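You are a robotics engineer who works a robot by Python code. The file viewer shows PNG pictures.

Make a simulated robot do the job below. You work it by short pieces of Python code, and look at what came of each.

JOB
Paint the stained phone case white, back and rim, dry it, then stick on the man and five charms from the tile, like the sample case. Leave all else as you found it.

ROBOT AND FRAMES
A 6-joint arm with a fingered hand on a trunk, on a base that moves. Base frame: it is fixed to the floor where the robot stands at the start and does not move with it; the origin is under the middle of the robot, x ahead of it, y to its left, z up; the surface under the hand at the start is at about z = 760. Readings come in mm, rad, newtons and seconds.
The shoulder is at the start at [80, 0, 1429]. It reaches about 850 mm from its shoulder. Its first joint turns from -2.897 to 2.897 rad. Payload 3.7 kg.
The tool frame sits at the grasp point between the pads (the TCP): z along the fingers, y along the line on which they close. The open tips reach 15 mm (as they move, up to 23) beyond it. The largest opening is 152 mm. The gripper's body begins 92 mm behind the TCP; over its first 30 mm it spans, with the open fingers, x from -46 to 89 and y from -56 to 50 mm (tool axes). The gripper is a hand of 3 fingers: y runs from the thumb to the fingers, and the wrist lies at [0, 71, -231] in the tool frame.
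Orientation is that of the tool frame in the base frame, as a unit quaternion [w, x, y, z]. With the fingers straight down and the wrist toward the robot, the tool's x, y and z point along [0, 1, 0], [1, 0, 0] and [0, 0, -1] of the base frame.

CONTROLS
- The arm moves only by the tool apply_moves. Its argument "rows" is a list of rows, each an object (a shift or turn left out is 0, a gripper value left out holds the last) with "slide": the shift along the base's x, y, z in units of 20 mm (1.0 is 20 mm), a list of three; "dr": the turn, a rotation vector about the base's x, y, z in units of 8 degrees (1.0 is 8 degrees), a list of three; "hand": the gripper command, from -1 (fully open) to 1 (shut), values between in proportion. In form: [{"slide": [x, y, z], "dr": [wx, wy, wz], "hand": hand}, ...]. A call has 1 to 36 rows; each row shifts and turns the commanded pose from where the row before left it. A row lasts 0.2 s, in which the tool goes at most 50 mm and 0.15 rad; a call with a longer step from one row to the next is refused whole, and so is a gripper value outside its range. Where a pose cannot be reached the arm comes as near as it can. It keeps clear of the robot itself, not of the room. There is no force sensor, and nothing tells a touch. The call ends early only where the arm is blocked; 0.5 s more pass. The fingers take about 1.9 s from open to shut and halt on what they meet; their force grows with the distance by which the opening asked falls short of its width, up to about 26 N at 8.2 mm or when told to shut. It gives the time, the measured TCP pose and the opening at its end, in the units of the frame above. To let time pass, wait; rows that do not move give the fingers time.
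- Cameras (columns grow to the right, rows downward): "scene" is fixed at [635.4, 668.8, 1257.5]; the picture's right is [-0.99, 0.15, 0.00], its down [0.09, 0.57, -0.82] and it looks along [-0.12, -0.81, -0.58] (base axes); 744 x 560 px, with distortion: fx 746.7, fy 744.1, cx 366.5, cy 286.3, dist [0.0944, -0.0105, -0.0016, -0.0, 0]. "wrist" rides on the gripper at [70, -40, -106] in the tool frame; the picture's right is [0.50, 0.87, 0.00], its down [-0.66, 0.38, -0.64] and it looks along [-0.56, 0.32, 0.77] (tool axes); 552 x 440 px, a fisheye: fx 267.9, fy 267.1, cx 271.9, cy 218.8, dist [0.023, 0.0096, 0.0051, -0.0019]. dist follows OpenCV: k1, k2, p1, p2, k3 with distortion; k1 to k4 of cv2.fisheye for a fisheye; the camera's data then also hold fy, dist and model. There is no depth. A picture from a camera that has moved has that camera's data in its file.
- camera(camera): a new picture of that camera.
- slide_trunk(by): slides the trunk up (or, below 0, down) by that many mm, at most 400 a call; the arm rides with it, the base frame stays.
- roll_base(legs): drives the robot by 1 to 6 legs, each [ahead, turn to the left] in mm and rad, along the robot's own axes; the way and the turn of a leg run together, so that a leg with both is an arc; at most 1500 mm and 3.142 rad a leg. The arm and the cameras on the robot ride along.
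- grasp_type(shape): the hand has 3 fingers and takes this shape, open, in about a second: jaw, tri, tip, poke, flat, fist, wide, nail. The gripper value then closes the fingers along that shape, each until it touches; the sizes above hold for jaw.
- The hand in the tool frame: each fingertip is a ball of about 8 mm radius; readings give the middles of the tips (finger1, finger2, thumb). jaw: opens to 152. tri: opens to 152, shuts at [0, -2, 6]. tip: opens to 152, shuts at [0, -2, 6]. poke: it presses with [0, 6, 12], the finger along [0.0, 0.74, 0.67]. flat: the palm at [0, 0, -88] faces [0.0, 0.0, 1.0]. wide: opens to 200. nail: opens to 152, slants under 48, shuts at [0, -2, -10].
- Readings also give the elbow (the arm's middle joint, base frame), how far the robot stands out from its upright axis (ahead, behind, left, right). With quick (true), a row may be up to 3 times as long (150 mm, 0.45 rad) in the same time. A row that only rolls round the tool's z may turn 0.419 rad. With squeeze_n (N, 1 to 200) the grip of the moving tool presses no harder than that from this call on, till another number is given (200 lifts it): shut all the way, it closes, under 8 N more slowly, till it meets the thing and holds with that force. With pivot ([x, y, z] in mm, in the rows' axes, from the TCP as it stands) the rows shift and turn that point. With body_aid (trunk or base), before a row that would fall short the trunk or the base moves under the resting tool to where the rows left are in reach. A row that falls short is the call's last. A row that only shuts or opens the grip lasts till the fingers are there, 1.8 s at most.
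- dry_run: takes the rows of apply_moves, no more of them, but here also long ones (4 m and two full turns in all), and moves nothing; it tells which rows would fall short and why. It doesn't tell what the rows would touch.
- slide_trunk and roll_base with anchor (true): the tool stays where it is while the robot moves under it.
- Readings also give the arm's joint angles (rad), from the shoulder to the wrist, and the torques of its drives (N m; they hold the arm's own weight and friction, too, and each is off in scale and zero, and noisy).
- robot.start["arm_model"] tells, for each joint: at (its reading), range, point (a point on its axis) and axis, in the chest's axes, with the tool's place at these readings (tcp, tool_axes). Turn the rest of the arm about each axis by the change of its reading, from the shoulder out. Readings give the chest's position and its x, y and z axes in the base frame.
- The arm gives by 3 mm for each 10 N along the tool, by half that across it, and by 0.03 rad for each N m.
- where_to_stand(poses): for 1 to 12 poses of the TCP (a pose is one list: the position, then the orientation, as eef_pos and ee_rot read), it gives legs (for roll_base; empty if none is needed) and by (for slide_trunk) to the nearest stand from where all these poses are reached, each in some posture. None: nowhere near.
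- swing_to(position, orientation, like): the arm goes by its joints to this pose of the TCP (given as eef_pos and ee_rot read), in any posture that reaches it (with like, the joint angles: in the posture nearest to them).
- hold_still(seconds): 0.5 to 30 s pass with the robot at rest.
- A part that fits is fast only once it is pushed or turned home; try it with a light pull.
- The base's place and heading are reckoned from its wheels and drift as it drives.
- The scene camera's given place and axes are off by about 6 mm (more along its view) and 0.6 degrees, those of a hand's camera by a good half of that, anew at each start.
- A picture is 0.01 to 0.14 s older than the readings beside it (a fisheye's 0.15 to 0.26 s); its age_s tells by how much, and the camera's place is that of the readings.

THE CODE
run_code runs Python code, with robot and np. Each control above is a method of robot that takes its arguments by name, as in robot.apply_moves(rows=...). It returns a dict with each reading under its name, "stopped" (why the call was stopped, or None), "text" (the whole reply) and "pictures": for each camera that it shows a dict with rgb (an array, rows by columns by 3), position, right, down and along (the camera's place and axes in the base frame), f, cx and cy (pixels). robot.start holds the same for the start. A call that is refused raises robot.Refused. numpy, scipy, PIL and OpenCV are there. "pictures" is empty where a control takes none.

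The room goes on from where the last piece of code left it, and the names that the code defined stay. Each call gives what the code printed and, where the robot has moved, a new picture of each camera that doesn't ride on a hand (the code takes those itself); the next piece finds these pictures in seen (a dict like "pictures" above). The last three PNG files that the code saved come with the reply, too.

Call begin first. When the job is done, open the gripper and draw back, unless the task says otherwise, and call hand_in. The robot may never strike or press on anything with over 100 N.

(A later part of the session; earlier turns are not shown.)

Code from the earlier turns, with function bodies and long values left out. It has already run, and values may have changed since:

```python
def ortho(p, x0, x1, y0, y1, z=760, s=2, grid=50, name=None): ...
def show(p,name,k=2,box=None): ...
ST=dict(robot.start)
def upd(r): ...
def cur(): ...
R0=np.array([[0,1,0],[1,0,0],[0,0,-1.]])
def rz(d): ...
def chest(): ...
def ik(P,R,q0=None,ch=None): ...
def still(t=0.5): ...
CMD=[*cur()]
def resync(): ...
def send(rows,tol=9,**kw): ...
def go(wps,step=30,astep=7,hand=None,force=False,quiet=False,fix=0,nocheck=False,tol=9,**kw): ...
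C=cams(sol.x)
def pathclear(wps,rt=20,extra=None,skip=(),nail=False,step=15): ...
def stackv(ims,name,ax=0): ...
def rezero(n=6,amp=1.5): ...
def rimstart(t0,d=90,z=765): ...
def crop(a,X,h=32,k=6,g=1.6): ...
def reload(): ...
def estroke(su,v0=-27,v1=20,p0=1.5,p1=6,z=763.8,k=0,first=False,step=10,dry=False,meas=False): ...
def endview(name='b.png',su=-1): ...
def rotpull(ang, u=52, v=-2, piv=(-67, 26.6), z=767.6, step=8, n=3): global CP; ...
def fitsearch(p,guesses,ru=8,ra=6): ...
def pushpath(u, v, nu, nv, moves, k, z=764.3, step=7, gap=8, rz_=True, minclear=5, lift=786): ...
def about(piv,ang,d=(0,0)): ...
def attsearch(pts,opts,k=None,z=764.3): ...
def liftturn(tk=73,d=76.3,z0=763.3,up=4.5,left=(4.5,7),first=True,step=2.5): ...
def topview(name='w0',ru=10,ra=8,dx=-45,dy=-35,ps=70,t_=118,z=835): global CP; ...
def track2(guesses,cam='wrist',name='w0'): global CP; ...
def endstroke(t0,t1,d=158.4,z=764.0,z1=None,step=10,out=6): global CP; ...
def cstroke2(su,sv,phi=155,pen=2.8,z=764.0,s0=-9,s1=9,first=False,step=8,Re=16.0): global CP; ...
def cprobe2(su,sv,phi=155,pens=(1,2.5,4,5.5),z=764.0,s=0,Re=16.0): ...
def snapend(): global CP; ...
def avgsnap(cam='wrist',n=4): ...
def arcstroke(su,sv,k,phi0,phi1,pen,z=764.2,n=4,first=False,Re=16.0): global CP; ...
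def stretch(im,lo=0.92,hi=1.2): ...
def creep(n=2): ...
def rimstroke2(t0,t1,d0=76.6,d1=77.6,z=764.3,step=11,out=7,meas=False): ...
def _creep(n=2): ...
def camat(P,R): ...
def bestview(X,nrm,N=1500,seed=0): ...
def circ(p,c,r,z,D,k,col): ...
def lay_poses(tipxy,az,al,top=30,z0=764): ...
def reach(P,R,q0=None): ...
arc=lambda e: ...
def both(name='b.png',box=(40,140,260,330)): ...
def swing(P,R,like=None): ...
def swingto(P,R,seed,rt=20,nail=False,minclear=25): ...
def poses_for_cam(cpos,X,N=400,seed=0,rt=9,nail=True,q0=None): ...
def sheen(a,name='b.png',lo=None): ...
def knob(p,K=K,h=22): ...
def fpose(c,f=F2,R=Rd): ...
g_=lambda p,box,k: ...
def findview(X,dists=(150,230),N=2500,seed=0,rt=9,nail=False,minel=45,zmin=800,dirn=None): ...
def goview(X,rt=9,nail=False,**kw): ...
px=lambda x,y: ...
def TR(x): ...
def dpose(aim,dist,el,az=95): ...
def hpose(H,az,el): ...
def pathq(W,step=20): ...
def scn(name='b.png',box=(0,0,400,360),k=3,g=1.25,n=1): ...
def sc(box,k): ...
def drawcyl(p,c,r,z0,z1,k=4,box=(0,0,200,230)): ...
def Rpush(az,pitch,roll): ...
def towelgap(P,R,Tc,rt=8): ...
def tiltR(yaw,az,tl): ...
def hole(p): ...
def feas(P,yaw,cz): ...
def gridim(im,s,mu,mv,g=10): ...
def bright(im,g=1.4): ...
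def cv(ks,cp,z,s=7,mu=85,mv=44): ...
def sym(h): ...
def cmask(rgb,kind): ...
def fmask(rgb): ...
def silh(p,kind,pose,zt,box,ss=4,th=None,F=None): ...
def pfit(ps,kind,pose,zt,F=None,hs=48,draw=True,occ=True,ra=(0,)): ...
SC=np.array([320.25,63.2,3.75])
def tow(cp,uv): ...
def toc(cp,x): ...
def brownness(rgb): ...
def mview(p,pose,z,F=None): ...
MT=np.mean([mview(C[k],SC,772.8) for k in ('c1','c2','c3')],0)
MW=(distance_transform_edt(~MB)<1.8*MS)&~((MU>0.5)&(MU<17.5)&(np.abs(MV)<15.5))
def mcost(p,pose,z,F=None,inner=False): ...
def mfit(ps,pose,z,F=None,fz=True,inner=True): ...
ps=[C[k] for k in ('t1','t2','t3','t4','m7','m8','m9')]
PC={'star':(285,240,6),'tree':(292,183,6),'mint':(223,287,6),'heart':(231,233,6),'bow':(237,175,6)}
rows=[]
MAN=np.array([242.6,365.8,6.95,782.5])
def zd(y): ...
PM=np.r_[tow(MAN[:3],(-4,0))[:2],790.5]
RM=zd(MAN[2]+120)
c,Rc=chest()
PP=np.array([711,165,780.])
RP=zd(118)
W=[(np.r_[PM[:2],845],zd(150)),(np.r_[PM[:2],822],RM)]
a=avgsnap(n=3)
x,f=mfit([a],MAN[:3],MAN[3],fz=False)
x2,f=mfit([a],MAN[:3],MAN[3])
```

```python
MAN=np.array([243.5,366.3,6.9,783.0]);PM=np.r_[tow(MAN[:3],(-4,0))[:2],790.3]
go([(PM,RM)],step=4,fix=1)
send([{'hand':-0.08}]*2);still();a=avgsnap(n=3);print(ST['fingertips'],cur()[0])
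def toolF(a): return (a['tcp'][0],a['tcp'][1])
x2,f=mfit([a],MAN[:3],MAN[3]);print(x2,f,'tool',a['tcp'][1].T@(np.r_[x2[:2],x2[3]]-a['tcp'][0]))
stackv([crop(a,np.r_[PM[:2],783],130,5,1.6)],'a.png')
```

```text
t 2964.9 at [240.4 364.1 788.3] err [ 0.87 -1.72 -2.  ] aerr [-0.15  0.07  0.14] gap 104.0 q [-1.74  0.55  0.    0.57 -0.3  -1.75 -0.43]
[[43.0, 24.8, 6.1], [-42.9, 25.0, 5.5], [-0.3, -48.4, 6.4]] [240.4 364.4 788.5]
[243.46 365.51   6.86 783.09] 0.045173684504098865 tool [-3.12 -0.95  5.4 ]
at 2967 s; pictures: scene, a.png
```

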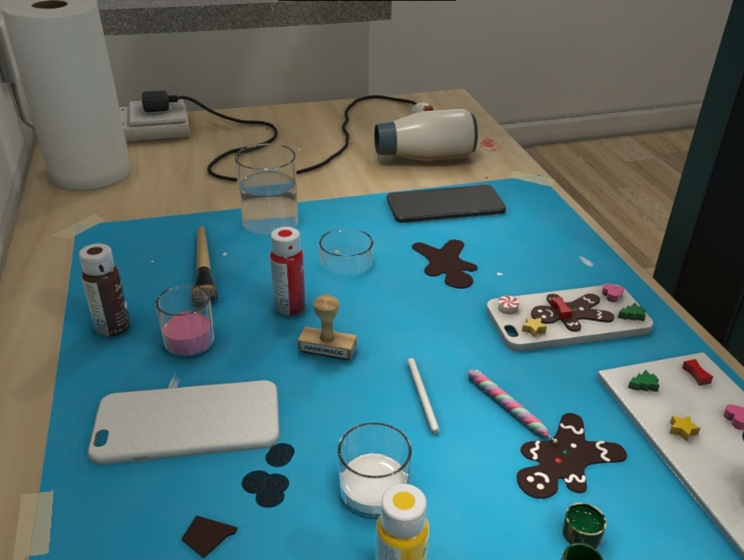

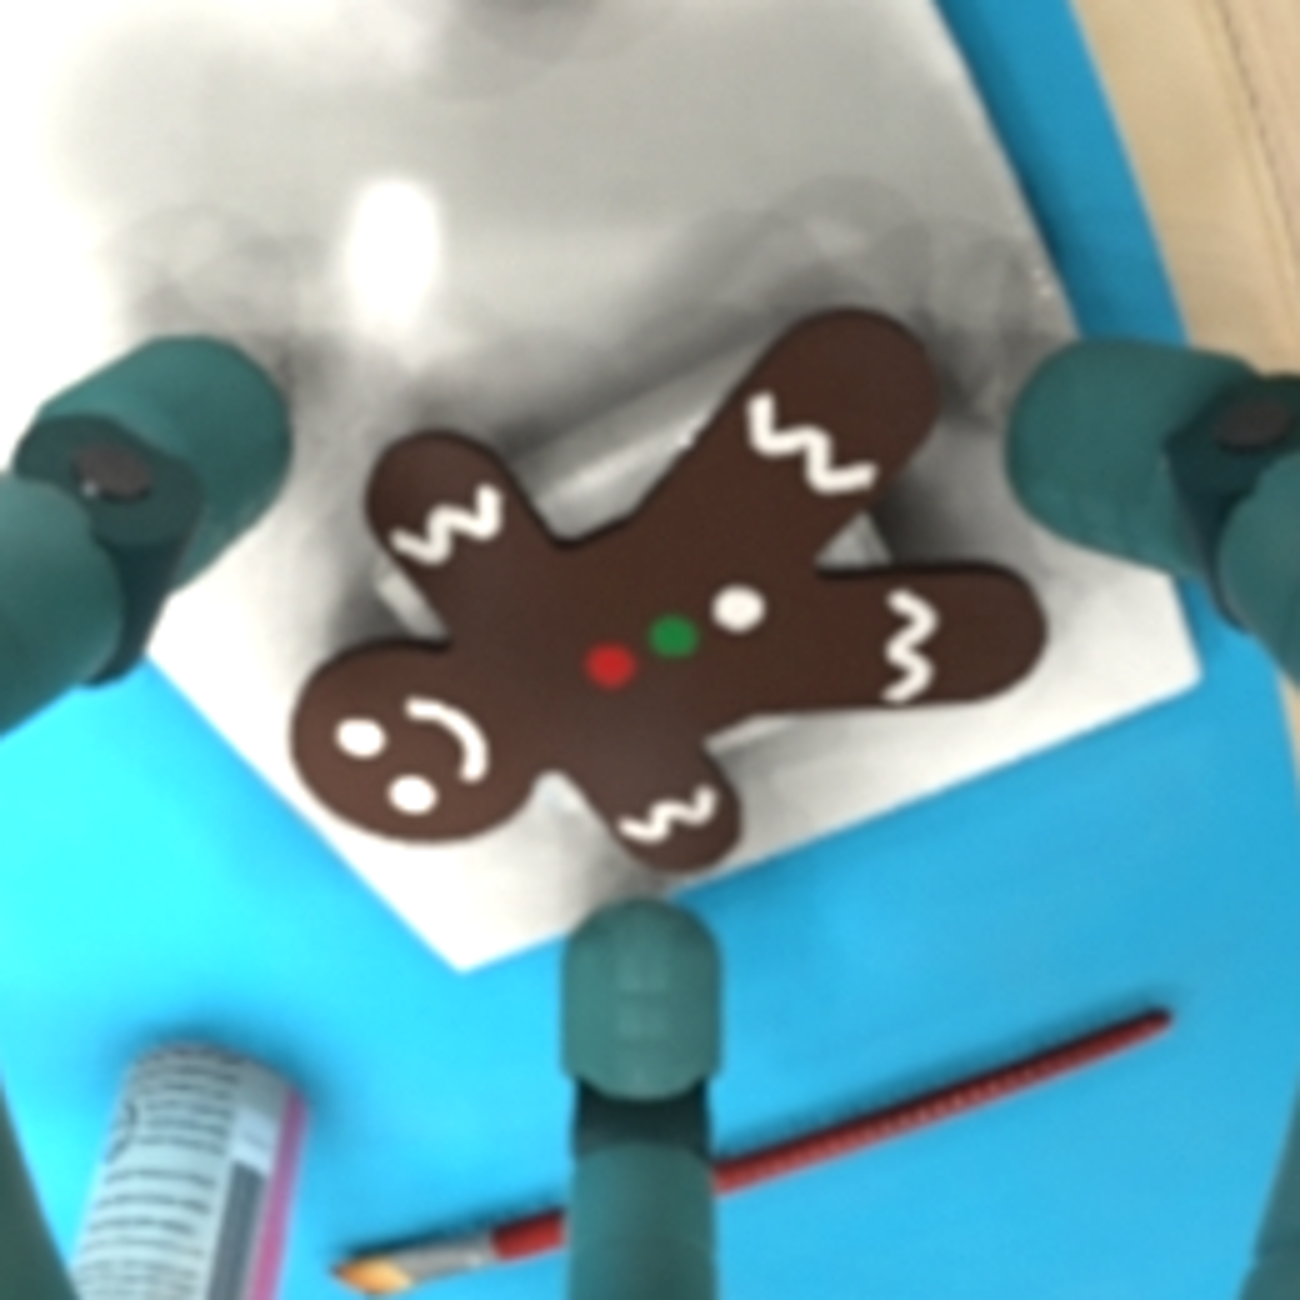

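```python
send([{'slide':[-0.5/20,0.5/20,1.5/20]}])
send([{'hand':1.0}]*2,squeeze_n=6);still();a=avgsnap(n=3);print(ST['finger_gap'],ST['fingertips'],cur()[0])
x2,f=mfit([a],MAN[:3],MAN[3]);print(x2,f,'tool',a['tcp'][1].T@(np.r_[x2[:2],x2[3]]-a['tcp'][0]))
stackv([crop(a,np.r_[PM[:2],783],130,5,1.6)],'a.png')
```

```text
60.4 [[26.8, 14.6, 7.1], [-35.7, 21.0, 6.0], [-0.2, -41.4, 5.3]] [238.5 365.  789.4]
[243.17 366.05   6.71 783.79] 0.07049222873636685 tool [-4.38 -1.97  5.6 ]
at 2970 s; pictures: scene, a.png
```

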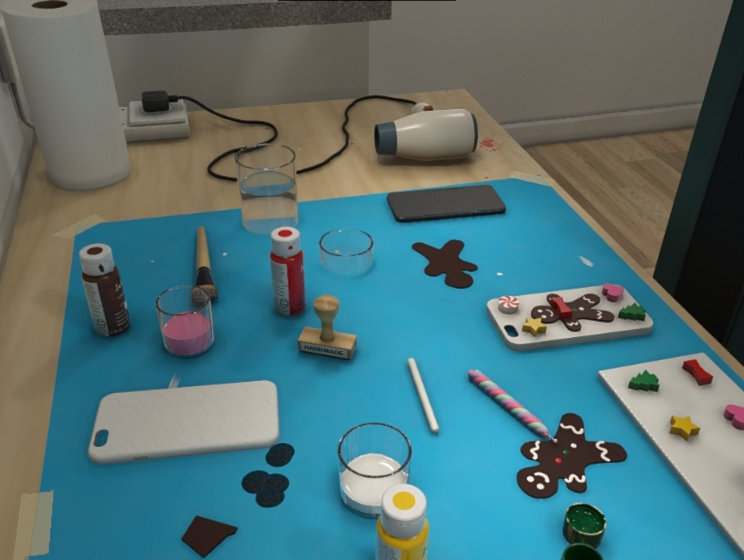

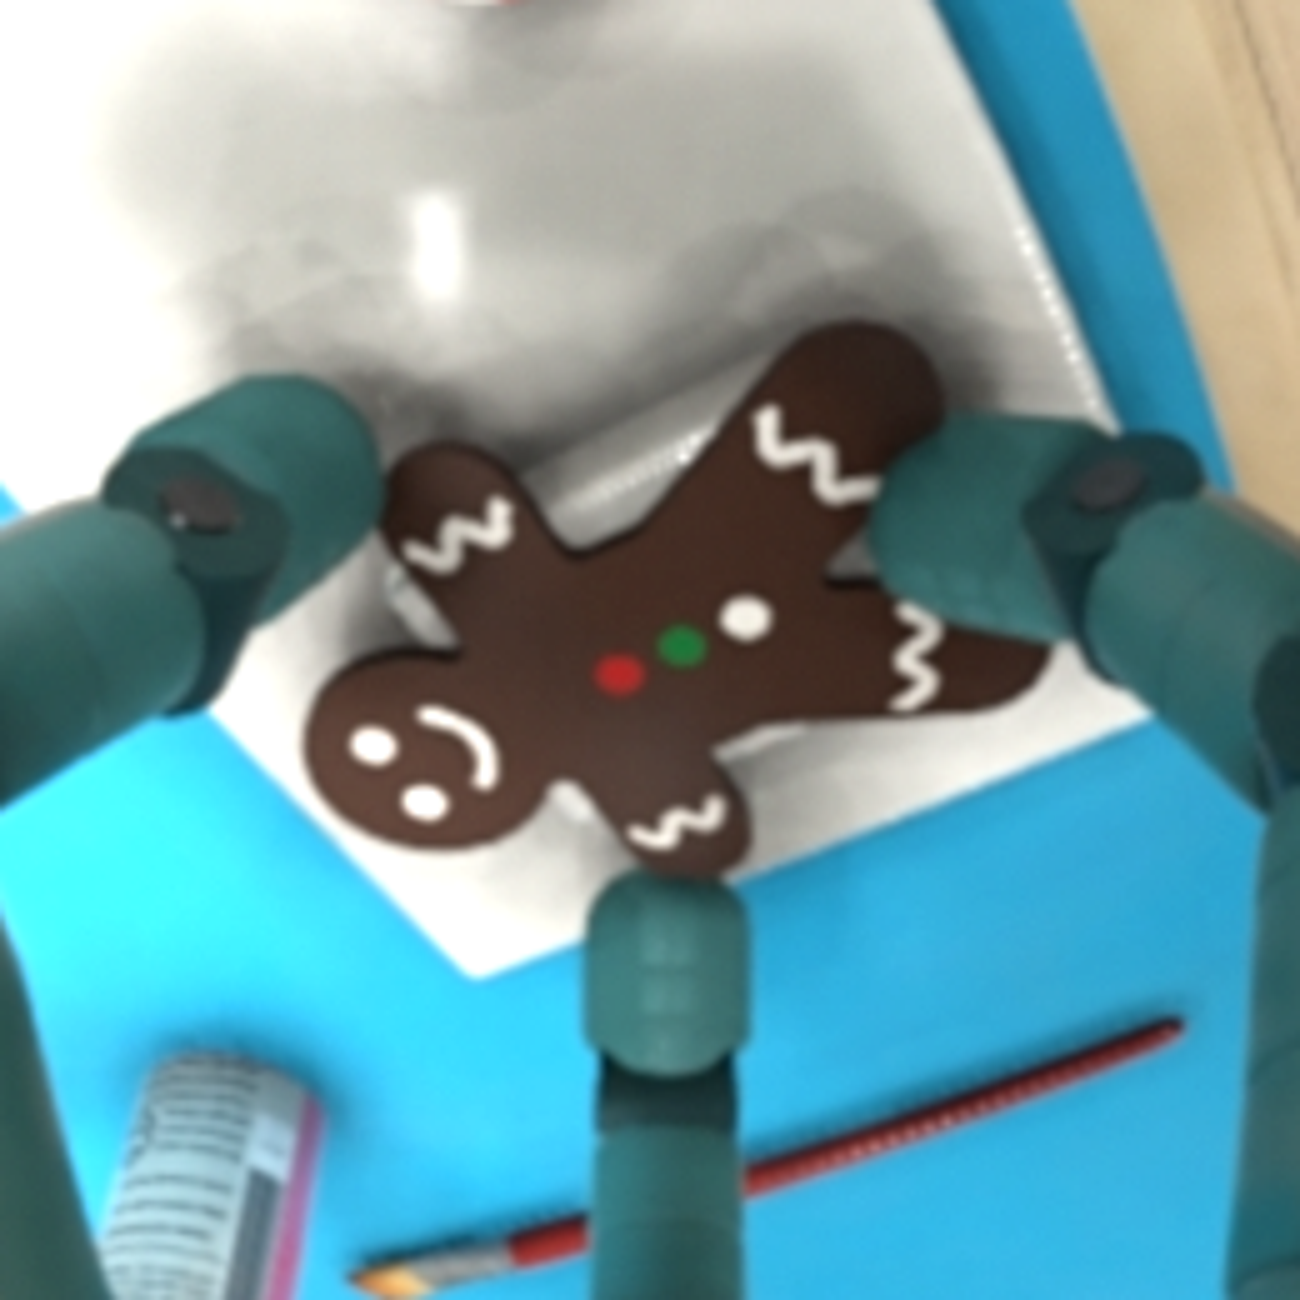

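```python
ims=[]
for dz in (3,5):
    send([{'slide':[0,0,dz/20]}]);still();a=avgsnap(n=2);print(ST['finger_gap'],ST['fingertips'],cur()[0])
    x2,f=mfit([a],x2[:3],x2[3]+dz*0.7);print(x2,f,'tool',a['tcp'][1].T@(np.r_[x2[:2],x2[3]]-a['tcp'][0]))
    ims.append(crop(a,np.r_[PM[:2],783],130,3.2,1.6))
stackv(ims,'a.png',1)
```

```text
56.3 [[20.2, 11.3, 6.9], [-34.1, 20.2, 5.6], [-0.5, -40.1, 4.5]] [239.7 364.7 793.9]
[249.82 366.41   7.27 784.95] 0.12950870853312713 tool [-9.1  -4.72  8.97]
28.9 [[8.9, 5.2, 6.5], [-24.1, 13.4, 6.2], [0.1, -28.1, 5.9]] [239.6 363.8 798.8]
[250.7  368.7    5.32 790.48] 0.8010913081316055 tool [-11.83  -2.78   8.29]
at 2972 s; pictures: scene, a.png
```

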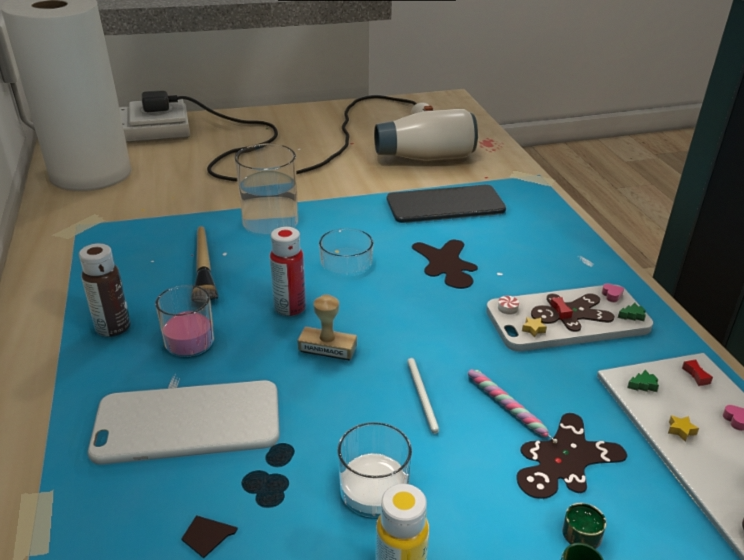

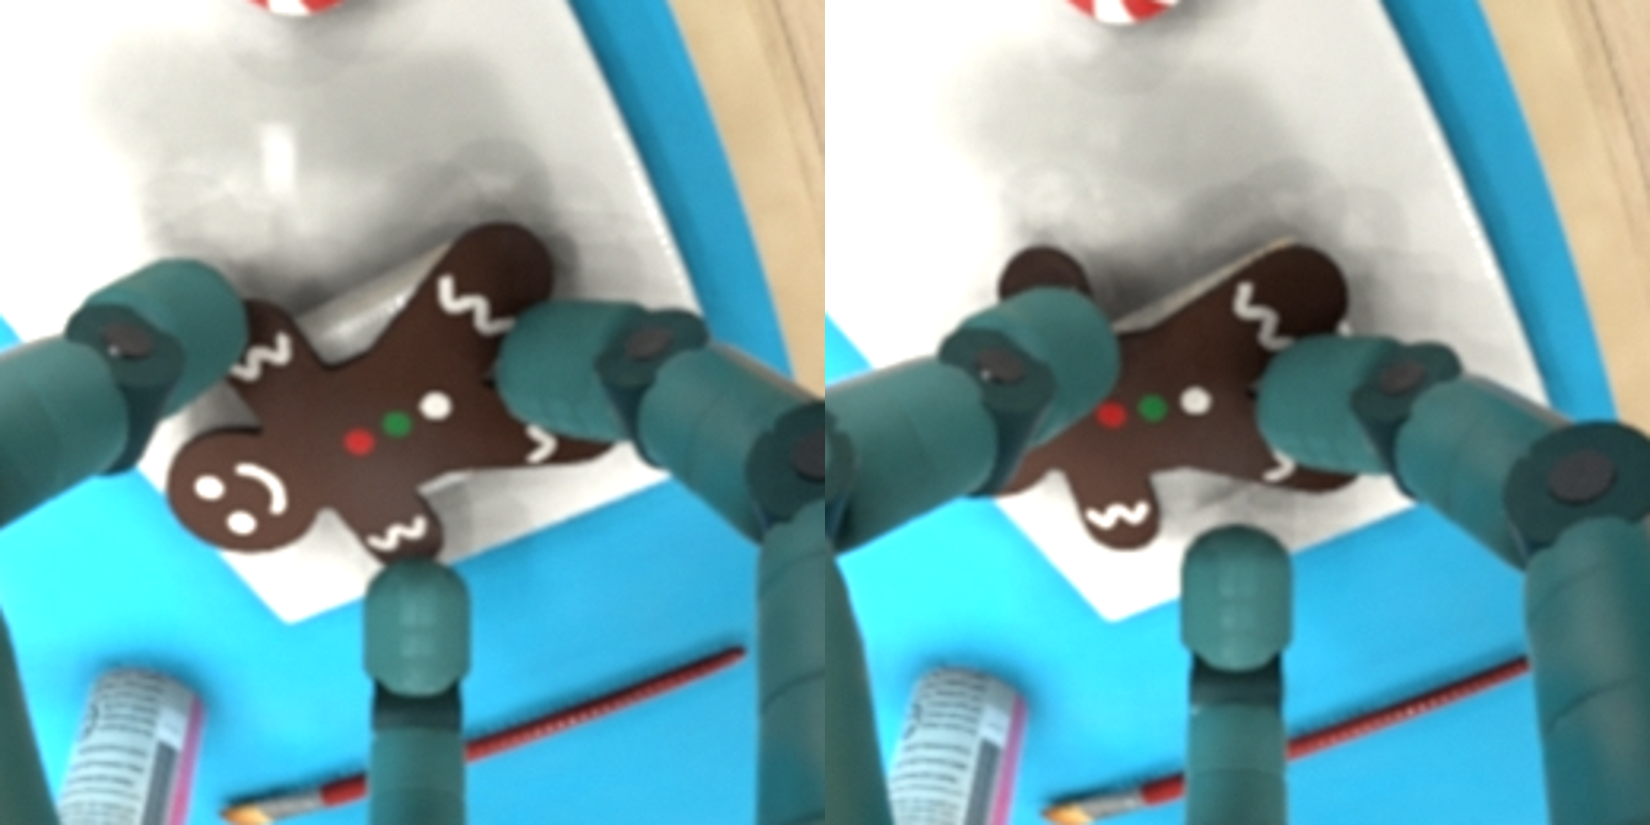

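```python
print(ST['finger_gap'])
send([{'slide':[0,0,0.4],'hand':0.6},{'slide':[0,0,0.4]}])
send([{'hand':-0.36}]*2)
go([(np.r_[PM[:2],818],RM)],step=5);still();a=avgsnap(n=3);C['t5']=a
show(a,'a.png',2.4)
```

```text
28.9
t 2975.0 at [240.9 363.  814.7] err [ 1.37 -2.82 -3.3 ] aerr [-0.15  0.07  0.14] gap 102.0 q [-1.74  0.46  0.    0.85 -0.32 -1.93 -0.49]
at 2975 s; pictures: scene, a.png
```

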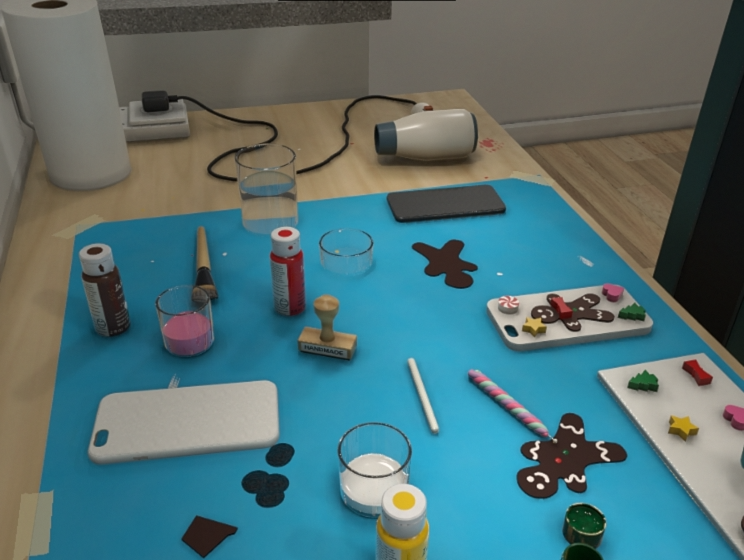

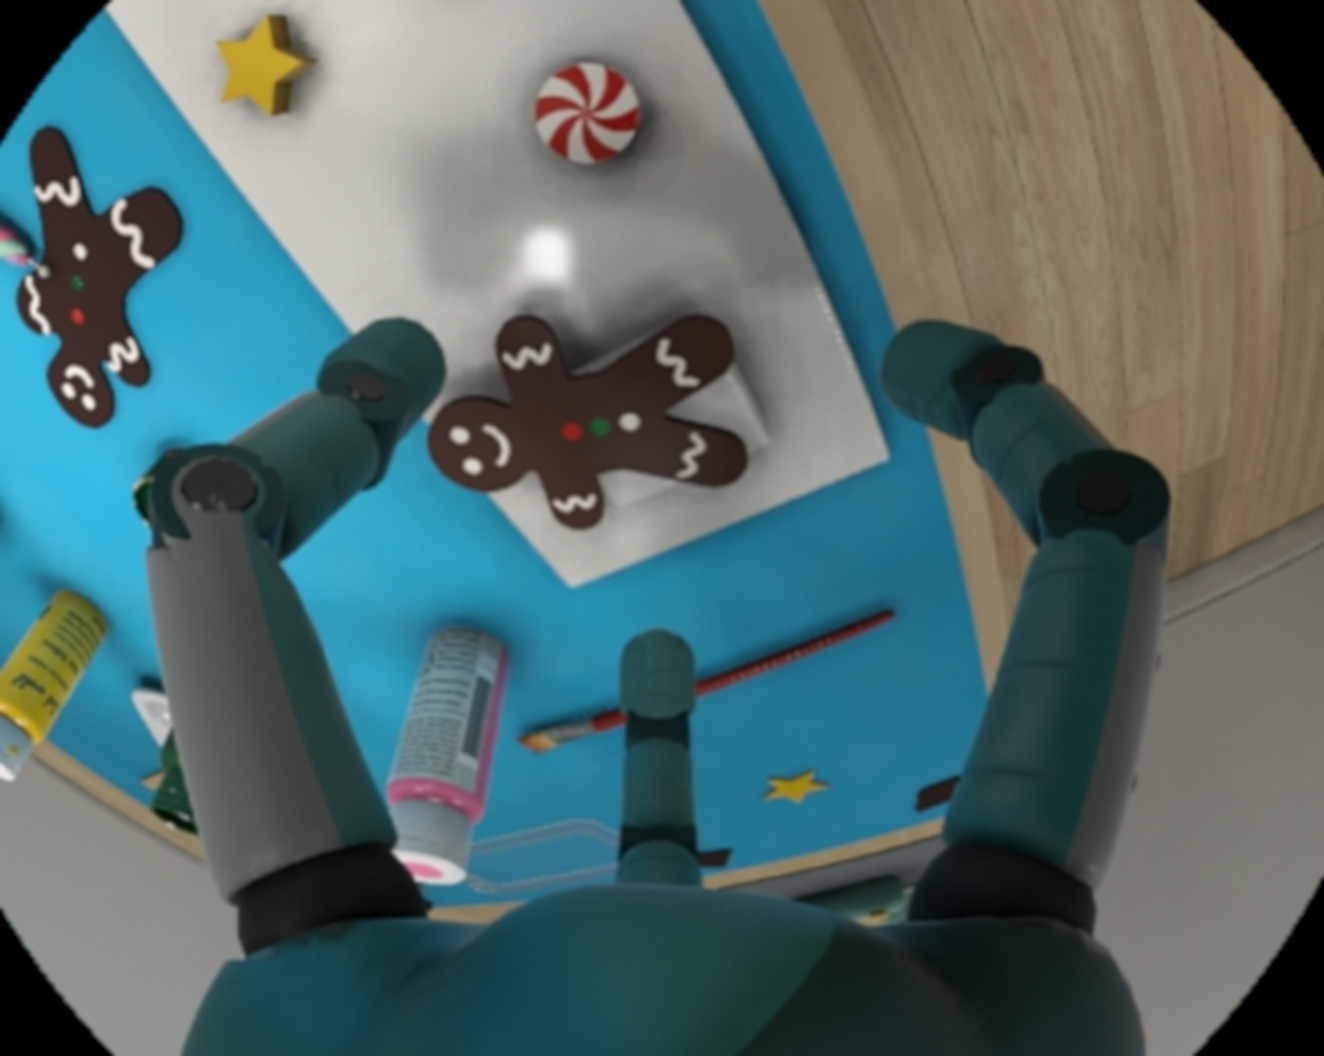

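```python
best=min((mfit([a],np.array([x0,y0,t0]),783,inner=False) for x0 in (256,260) for y0 in (360,) for t0 in (-10,)),key=lambda r:r[1]);x,f=mfit([a],best[0][:3],best[0][3]);print(best,x,f)
MAN=x
W=[(np.r_[250,364,835],zd(145)),(np.r_[tow(MAN[:3],(14.5,0))[:2],830],zd(180+MAN[2]))]
print(pathclear(W,60));go(W,step=10,astep=5);rezero(4)
still();a=avgsnap(n=3);C['t6']=a;x,f=mfit([a,C['t5']],MAN[:3],MAN[3]);print(x,f,mfit([a],MAN[:3],MAN[3]))
stackv([bright(ortho(p,195,320,310,420,780,6,10),1.3) for p in (C['t5'],a)],'a.png',1)
```

```text
(array([259.45, 355.55, -11.93, 783.63]), np.float64(0.14581326572841147)) [260.1  356.5  -12.09 782.3 ] 0.04087881902034329
((np.float64(53.8), 'pinkb', 14, array([242., 365., 822.])), np.float64(0.0), array([-1.75,  0.24,  0.  ,  1.26, -0.65, -1.76, -1.22]))
t 2977.6 at [275.6 351.5 827.9] err [ 1.33 -1.96 -2.1 ] aerr [-0.22  0.27  0.16] gap 102.0 q [-1.75  0.24  0.    1.25 -0.65 -1.75 -1.23]
rezero [-0.2  -1.56 -2.03] [-0.21  0.12  0.07] sd [0.54 0.41 0.47]
[260.53 357.06 -12.02 781.41] 0.06278242968761383 (array([261.04, 356.45, -11.94, 782.73]), np.float64(0.061925834653773215))
at 2980 s; pictures: scene, a.png
```

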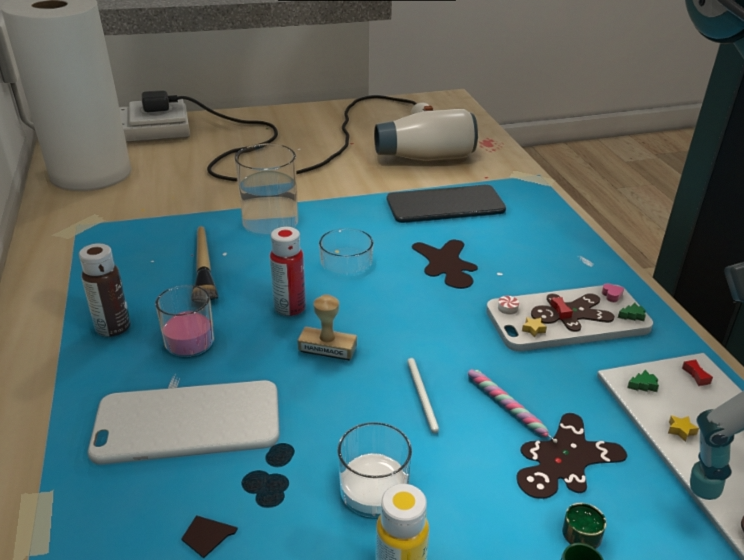

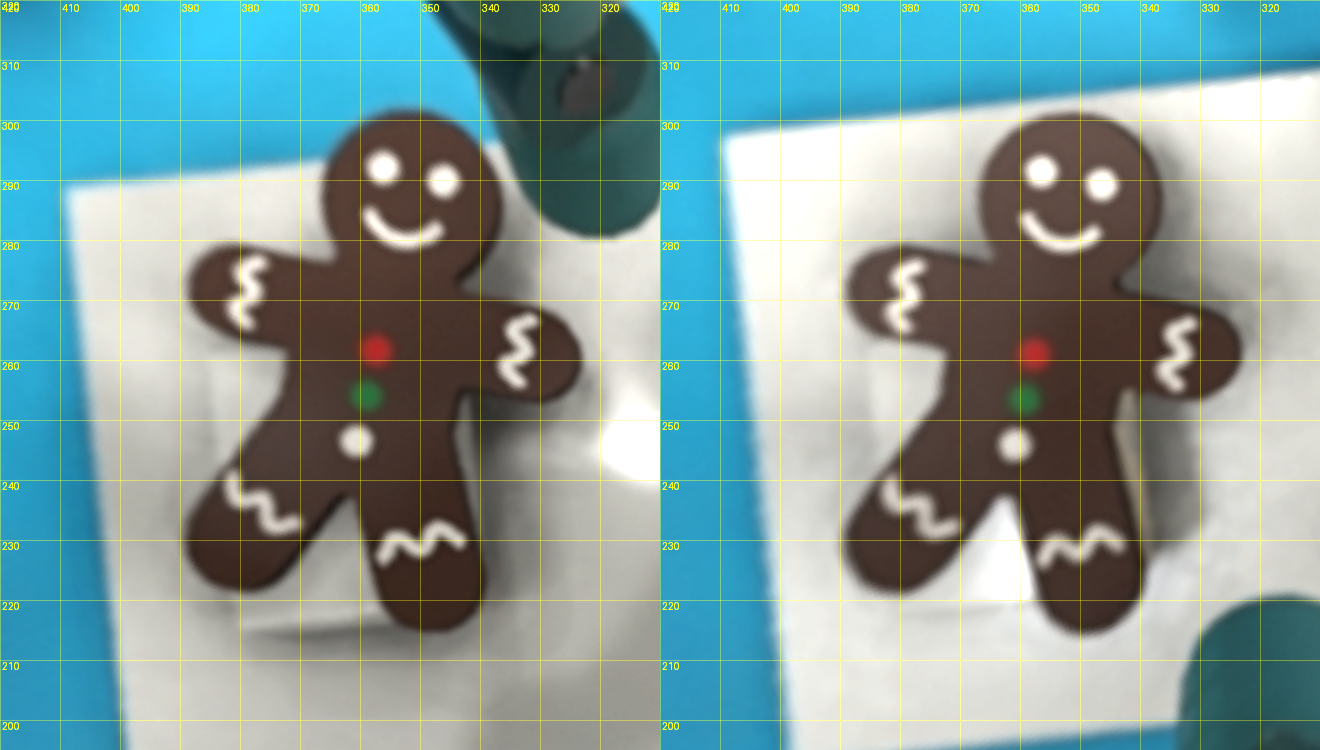

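```python
MAN=np.array([260.6,356.5,-12,782.5]);RA=zd(168)
print(ST['fingertips'])
TH_=np.array(ST['fingertips'][2])
hc=tow(MAN[:3],(26,0))[:2];dd=np.array([np.cos(np.radians(160)),np.sin(np.radians(160))])
def thumbat(xy,z): return (np.r_[xy,z]-RA@TH_,RA)
W=[thumbat(hc-dd*28,815),thumbat(hc-dd*28,782)]
print(pathclear(W,60));go(W,step=6,fix=1)
go([thumbat(hc-dd*10,782)],step=2)
still();a=avgsnap(n=2)
best=min((mfit([a],np.array([x0,y0,t0]),782.5,inner=False) for x0 in (250,) for y0 in (360,) for t0 in (-10,-3)),key=lambda r:r[1]);x,f=mfit([a],best[0][:3],best[0][3]);print(best,x,f)
stackv([bright(ortho(a,195,320,310,420,780,6,10),1.3)],'a.png',1)
```

```text
[[52.3, 30.7, 5.7], [-51.1, 30.0, 7.3], [0.1, -60.1, 6.9]]
((np.float64(58.6), 'pinkb', 0, array([254., 354., 789.])), np.float64(0.0), array([-1.8 ,  0.3 ,  0.  ,  1.  , -0.62, -1.63, -1.07]))
t 2983.6 at [252.4 353.7 788.6] err [-1.18 -0.41 -0.3 ] aerr [ 0.23 -0.11 -0.02] gap 102.0 q [-1.8   0.3   0.    0.99 -0.62 -1.63 -1.06]
t 2985.8 at [235.3 360.6 788.2] err [-1.36  0.33 -0.7 ] aerr [ 0.23 -0.11 -0.02] gap 102.0 q [-1.84  0.35  0.    0.93 -0.61 -1.63 -1.01]
(array([247.86, 361.6 ,  -6.44, 783.76]), np.float64(0.1852313082408159)) [247.81 361.99  -6.58 783.64] 0.06135342148274381
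at 2986 s; pictures: scene, a.png
```

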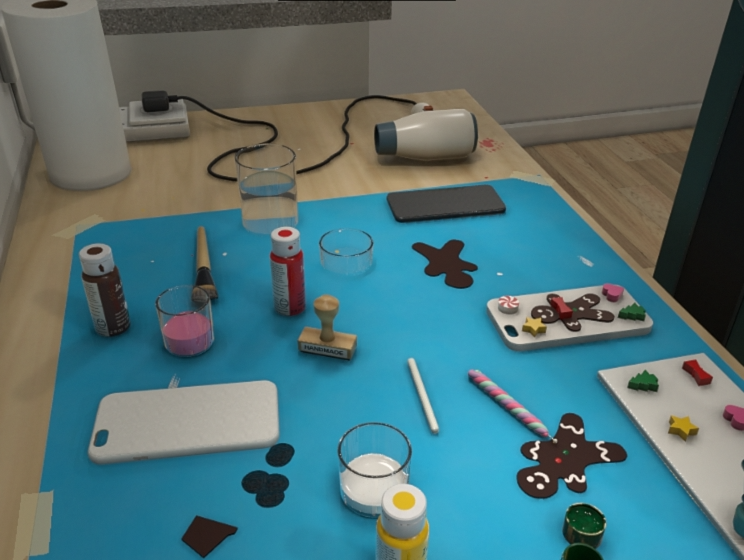

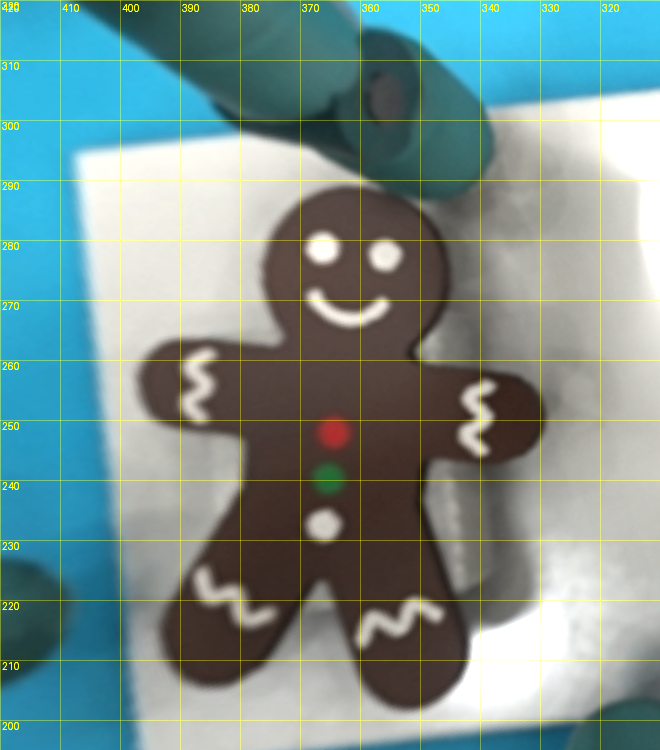

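```python
go([thumbat(hc-dd*16,782)],step=3,quiet=True)
MAN=np.array([247.8,362.0,-6.6,782.8]);RA=zd(180+MAN[2]);PM=np.r_[tow(MAN[:3],(14,0))[:2],787.8]
go([(CMD[0]+[0,0,18],CMD[1]),(PM+[0,0,16],RA)],step=6,astep=3,quiet=True);go([(PM,RA)],step=5,fix=1)
def mtool(a,x2):
    P,R=a['tcp'];return R.T@(np.r_[x2[:2],x2[3]]-P)
def ballsman(x2):
    P,R=cur();return [np.round(toc(x2[:3],np.r_[(P+R@np.array(t))[:2],0])[:2],1).tolist() for t in ST['fingertips']]
ims=[];x2=MAN
for h in (0.0,0.14,0.24):
    send([{'hand':h}]*2);still();a=avgsnap(n=2);x2,f=mfit([a],x2[:3],x2[3]);print(h,ST['fingertips'],x2.round(1),round(f,2),mtool(a,x2),ballsman(x2))
    ims.append(crop(a,np.r_[PM[:2],783],130,2.1,1.6))
stackv(ims,'a.png',1)
```

```text
t 2990.7 at [262.8 360.3 788.2] err [ 1.09 -0.09  0.4 ] aerr [ 0.16 -0.01 -0.05] gap 102.0 q [-1.78  0.3   0.    1.   -0.65 -1.57 -1.15]
0.0 [[40.1, 23.1, 6.6], [-41.1, 23.0, 6.2], [-0.3, -46.7, 5.7]] [245.7 362.2  -6.3 782.6] 0.02 [ 0.22 17.1   5.56] [[-6.2, -39.8], [-5.6, 41.4], [63.8, 0.1]]
0.14 [[35.5, 21.1, 5.6], [-36.8, 21.4, 5.8], [0.4, -40.9, 7.0]] [247.  362.4  -6.6 782.6] 0.03 [-0.15 15.86  5.63] [[-5.3, -35.6], [-5.5, 36.7], [56.8, -0.6]]
0.24 [[30.5, 18.3, 5.9], [-31.1, 17.7, 6.3], [-0.1, -37.3, 6.3]] [251.1 360.5  -5.5 783. ] 0.04 [ 1.33 11.54  5.41] [[-7.3, -29.0], [-5.5, 32.5], [48.9, 0.5]]
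at 2996 s; pictures: scene, a.png
```

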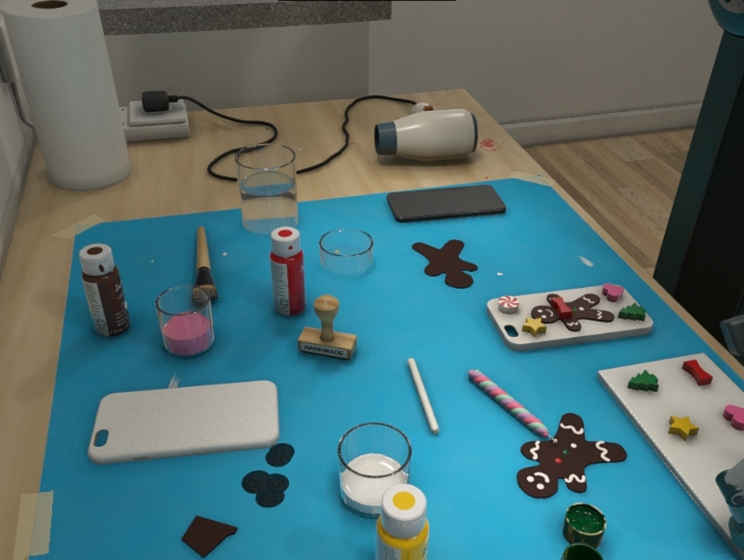

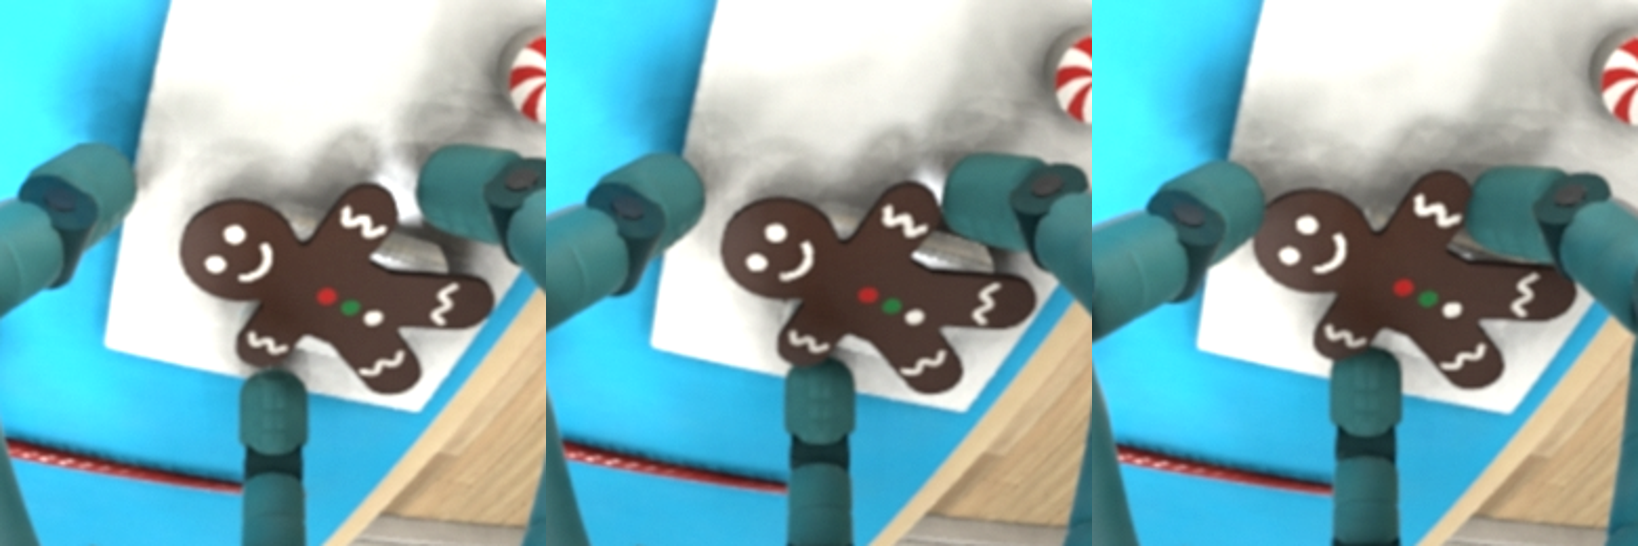

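```python
send([{'hand':1.0}]*2,squeeze_n=5);still();a=avgsnap(n=2);x2,f=mfit([a],x2[:3],x2[3]);print(ST['finger_gap'],ST['fingertips'],x2.round(1),round(f,2),mtool(a,x2),ballsman(x2))
stackv([crop(a,np.r_[PM[:2],783],130,4,1.6)],'a.png',1)
```

```text
55.9 [[30.3, 16.7, 5.2], [-30.4, 16.8, 5.5], [-0.1, -37.3, 6.3]] [251.1 359.8  -5.4 783.7] 0.04 [ 2.12 11.38  4.57] [[-5.9, -28.1], [-4.7, 32.6], [48.7, 1.1]]
at 2997 s; pictures: scene, a.png
```

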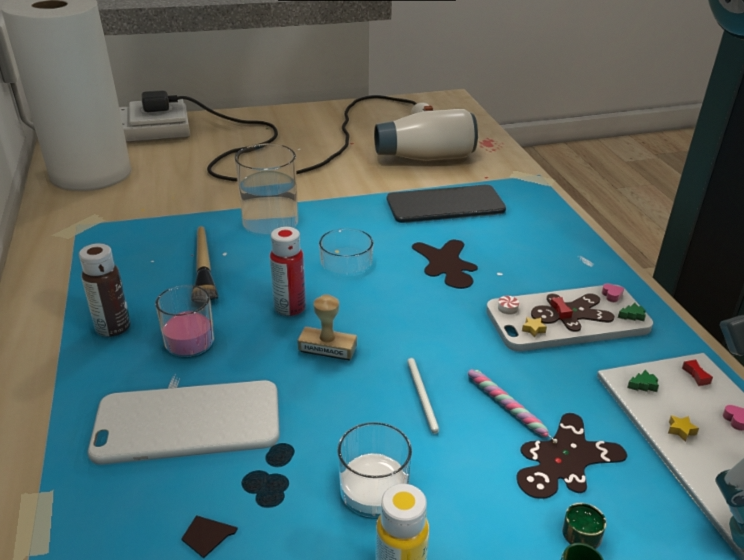

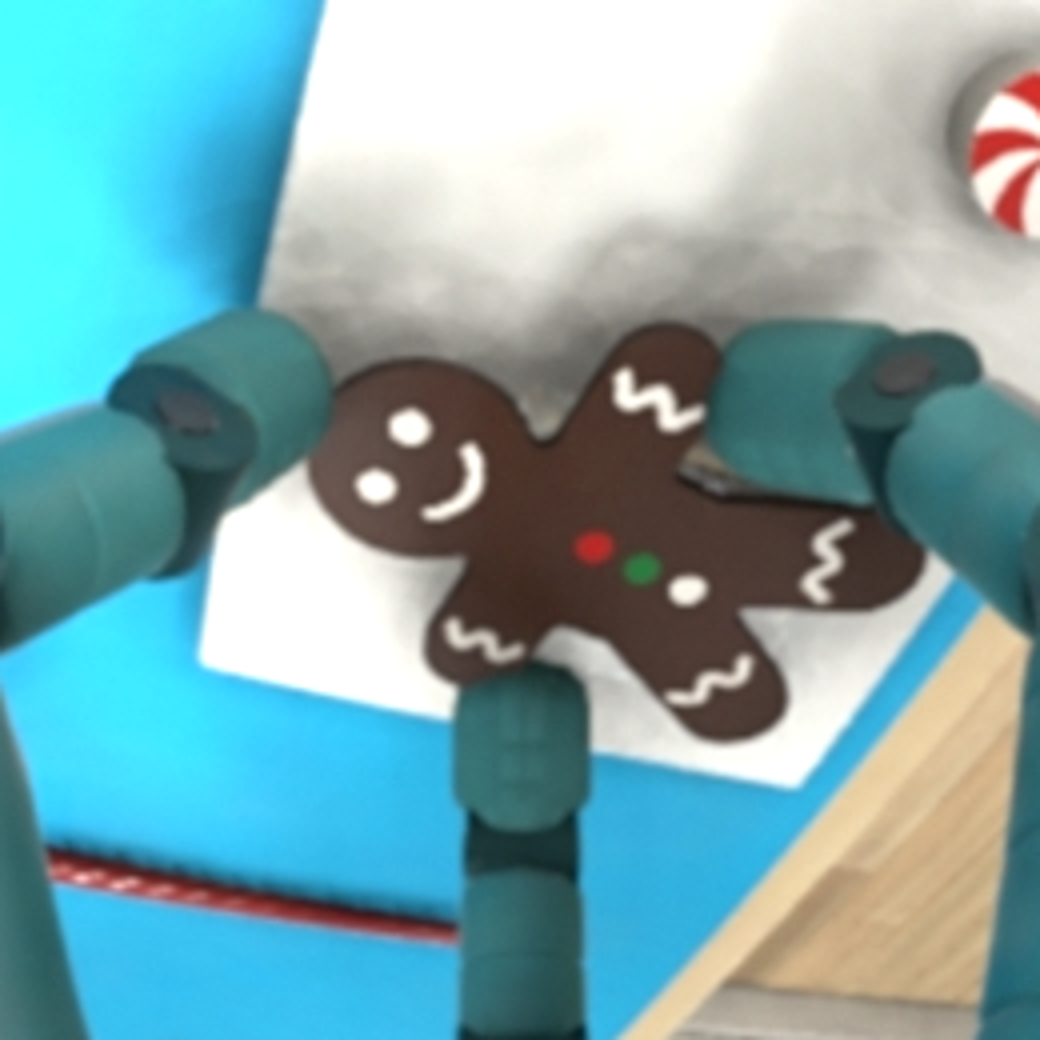

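```python
ims=[]
for dz in (2.5,4,12):
    send([{'slide':[0,0,dz/40]}]*2);still();a=avgsnap(n=2);print(ST['finger_gap'],ST['fingertips'],cur()[0])
    x2,f=mfit([a],x2[:3],x2[3]+dz*0.9);print(x2,f,'tool',mtool(a,x2))
    ims.append(crop(a,cur()[0]-[0,0,5],130,2.1,1.6))
    if abs(mtool(a,x2)[2]-5)>2.5 or f>0.2: break
stackv(ims,'a.png',1)
```

```text
55.8 [[30.3, 16.7, 5.2], [-30.4, 16.8, 5.5], [-0.1, -37.3, 6.3]] [262.5 359.7 789.7]
[251.98 361.47  -4.98 785.3 ] 0.03688345632634504 tool [-0.53 10.66  4.4 ]
55.6 [[30.3, 16.7, 5.2], [-30.4, 16.8, 5.5], [-0.1, -37.3, 6.3]] [262.6 360.1 794.1]
[250.73 360.59  -4.96 789.73] 0.0392652584815294 tool [ 0.9  11.85  4.37]
55.9 [[30.3, 16.7, 5.2], [-29.9, 17.6, 5.9], [-0.1, -37.3, 6.3]] [262.  360.2 806.7]
[251.26 361.46  -4.94 802.97] 0.040082480217577654 tool [ 0.   10.81  3.74]
at 3002 s; pictures: scene, a.png
```

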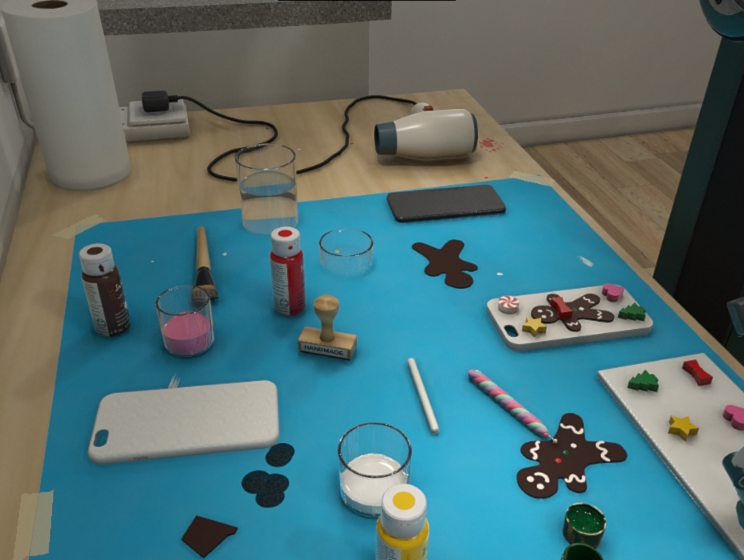

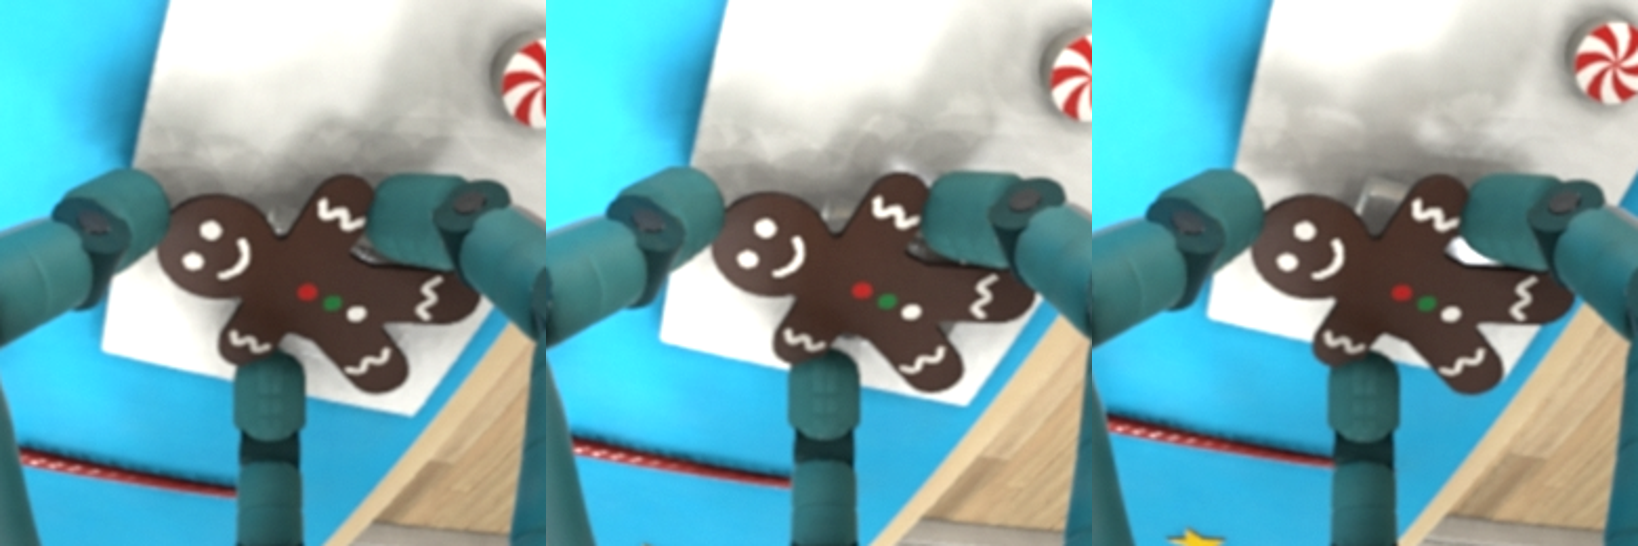

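```python
def handcam(a):
    c=camat(np.zeros(3),zd(180));c['rgb']=a['rgb'];return c
xh,f=mfit([handcam(a)],np.array([-11,0,1.5]),-4.3);print('in hand',xh,f)
go([(np.r_[PM[:2],870],zd(178))],step=10,quiet=True)
W=[(np.array([400,250,900.]),zd(178)),(np.array([560,170,925.]),zd(178))]
print(pathclear(W,36));go(W,step=18)
r=upd(robot.slide_trunk(by=-55));resync();print(cur()[0],chest()[0])
W=[(np.array([690,185,860.]),zd(178))]
print(pathclear(W,36));go(W,step=15)
still();a=avgsnap(n=3);xh,f=mfit([handcam(a)],xh[:3],xh[3]);print('in hand',xh,f);C['p0']=a
show(a,'a.png',2.4)
```

```text
in hand [-11.27  -1.51   1.81  -5.16] 0.03824872102278576
((np.float64(59.1), 'pinkb', 20, array([273., 351., 872.])), np.float64(0.0), array([-0.67, -0.04,  0.  ,  1.97, -0.44, -1.38, -2.48]))
t 3008.7 at [561.8 171.9 926.6] err [1.8 1.9 1.6] aerr [ 0.32 -0.17 -0.27] gap 56.1 q [-0.67 -0.04  0.    1.97 -0.43 -1.38 -2.47]
[560.2 172.1 871.8] [ 191.    -1.6 1387.5]
((np.float64(51.8), 'whiteg', 16, array([589., 175., 869.])), np.float64(0.0), array([-0.5 ,  0.3 ,  0.  ,  1.48, -0.36, -1.18, -2.57]))
t 3012.3 at [691.3 185.6 859.7] err [ 1.3  0.6 -0.3] aerr [-0.16  0.33  0.3 ] gap 56.2 q [-0.49  0.3   0.    1.48 -0.35 -1.18 -2.59]
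in hand [-11.27  -1.54   1.88  -5.09] 0.06214226355901031
at 3013 s; pictures: scene, a.png
```

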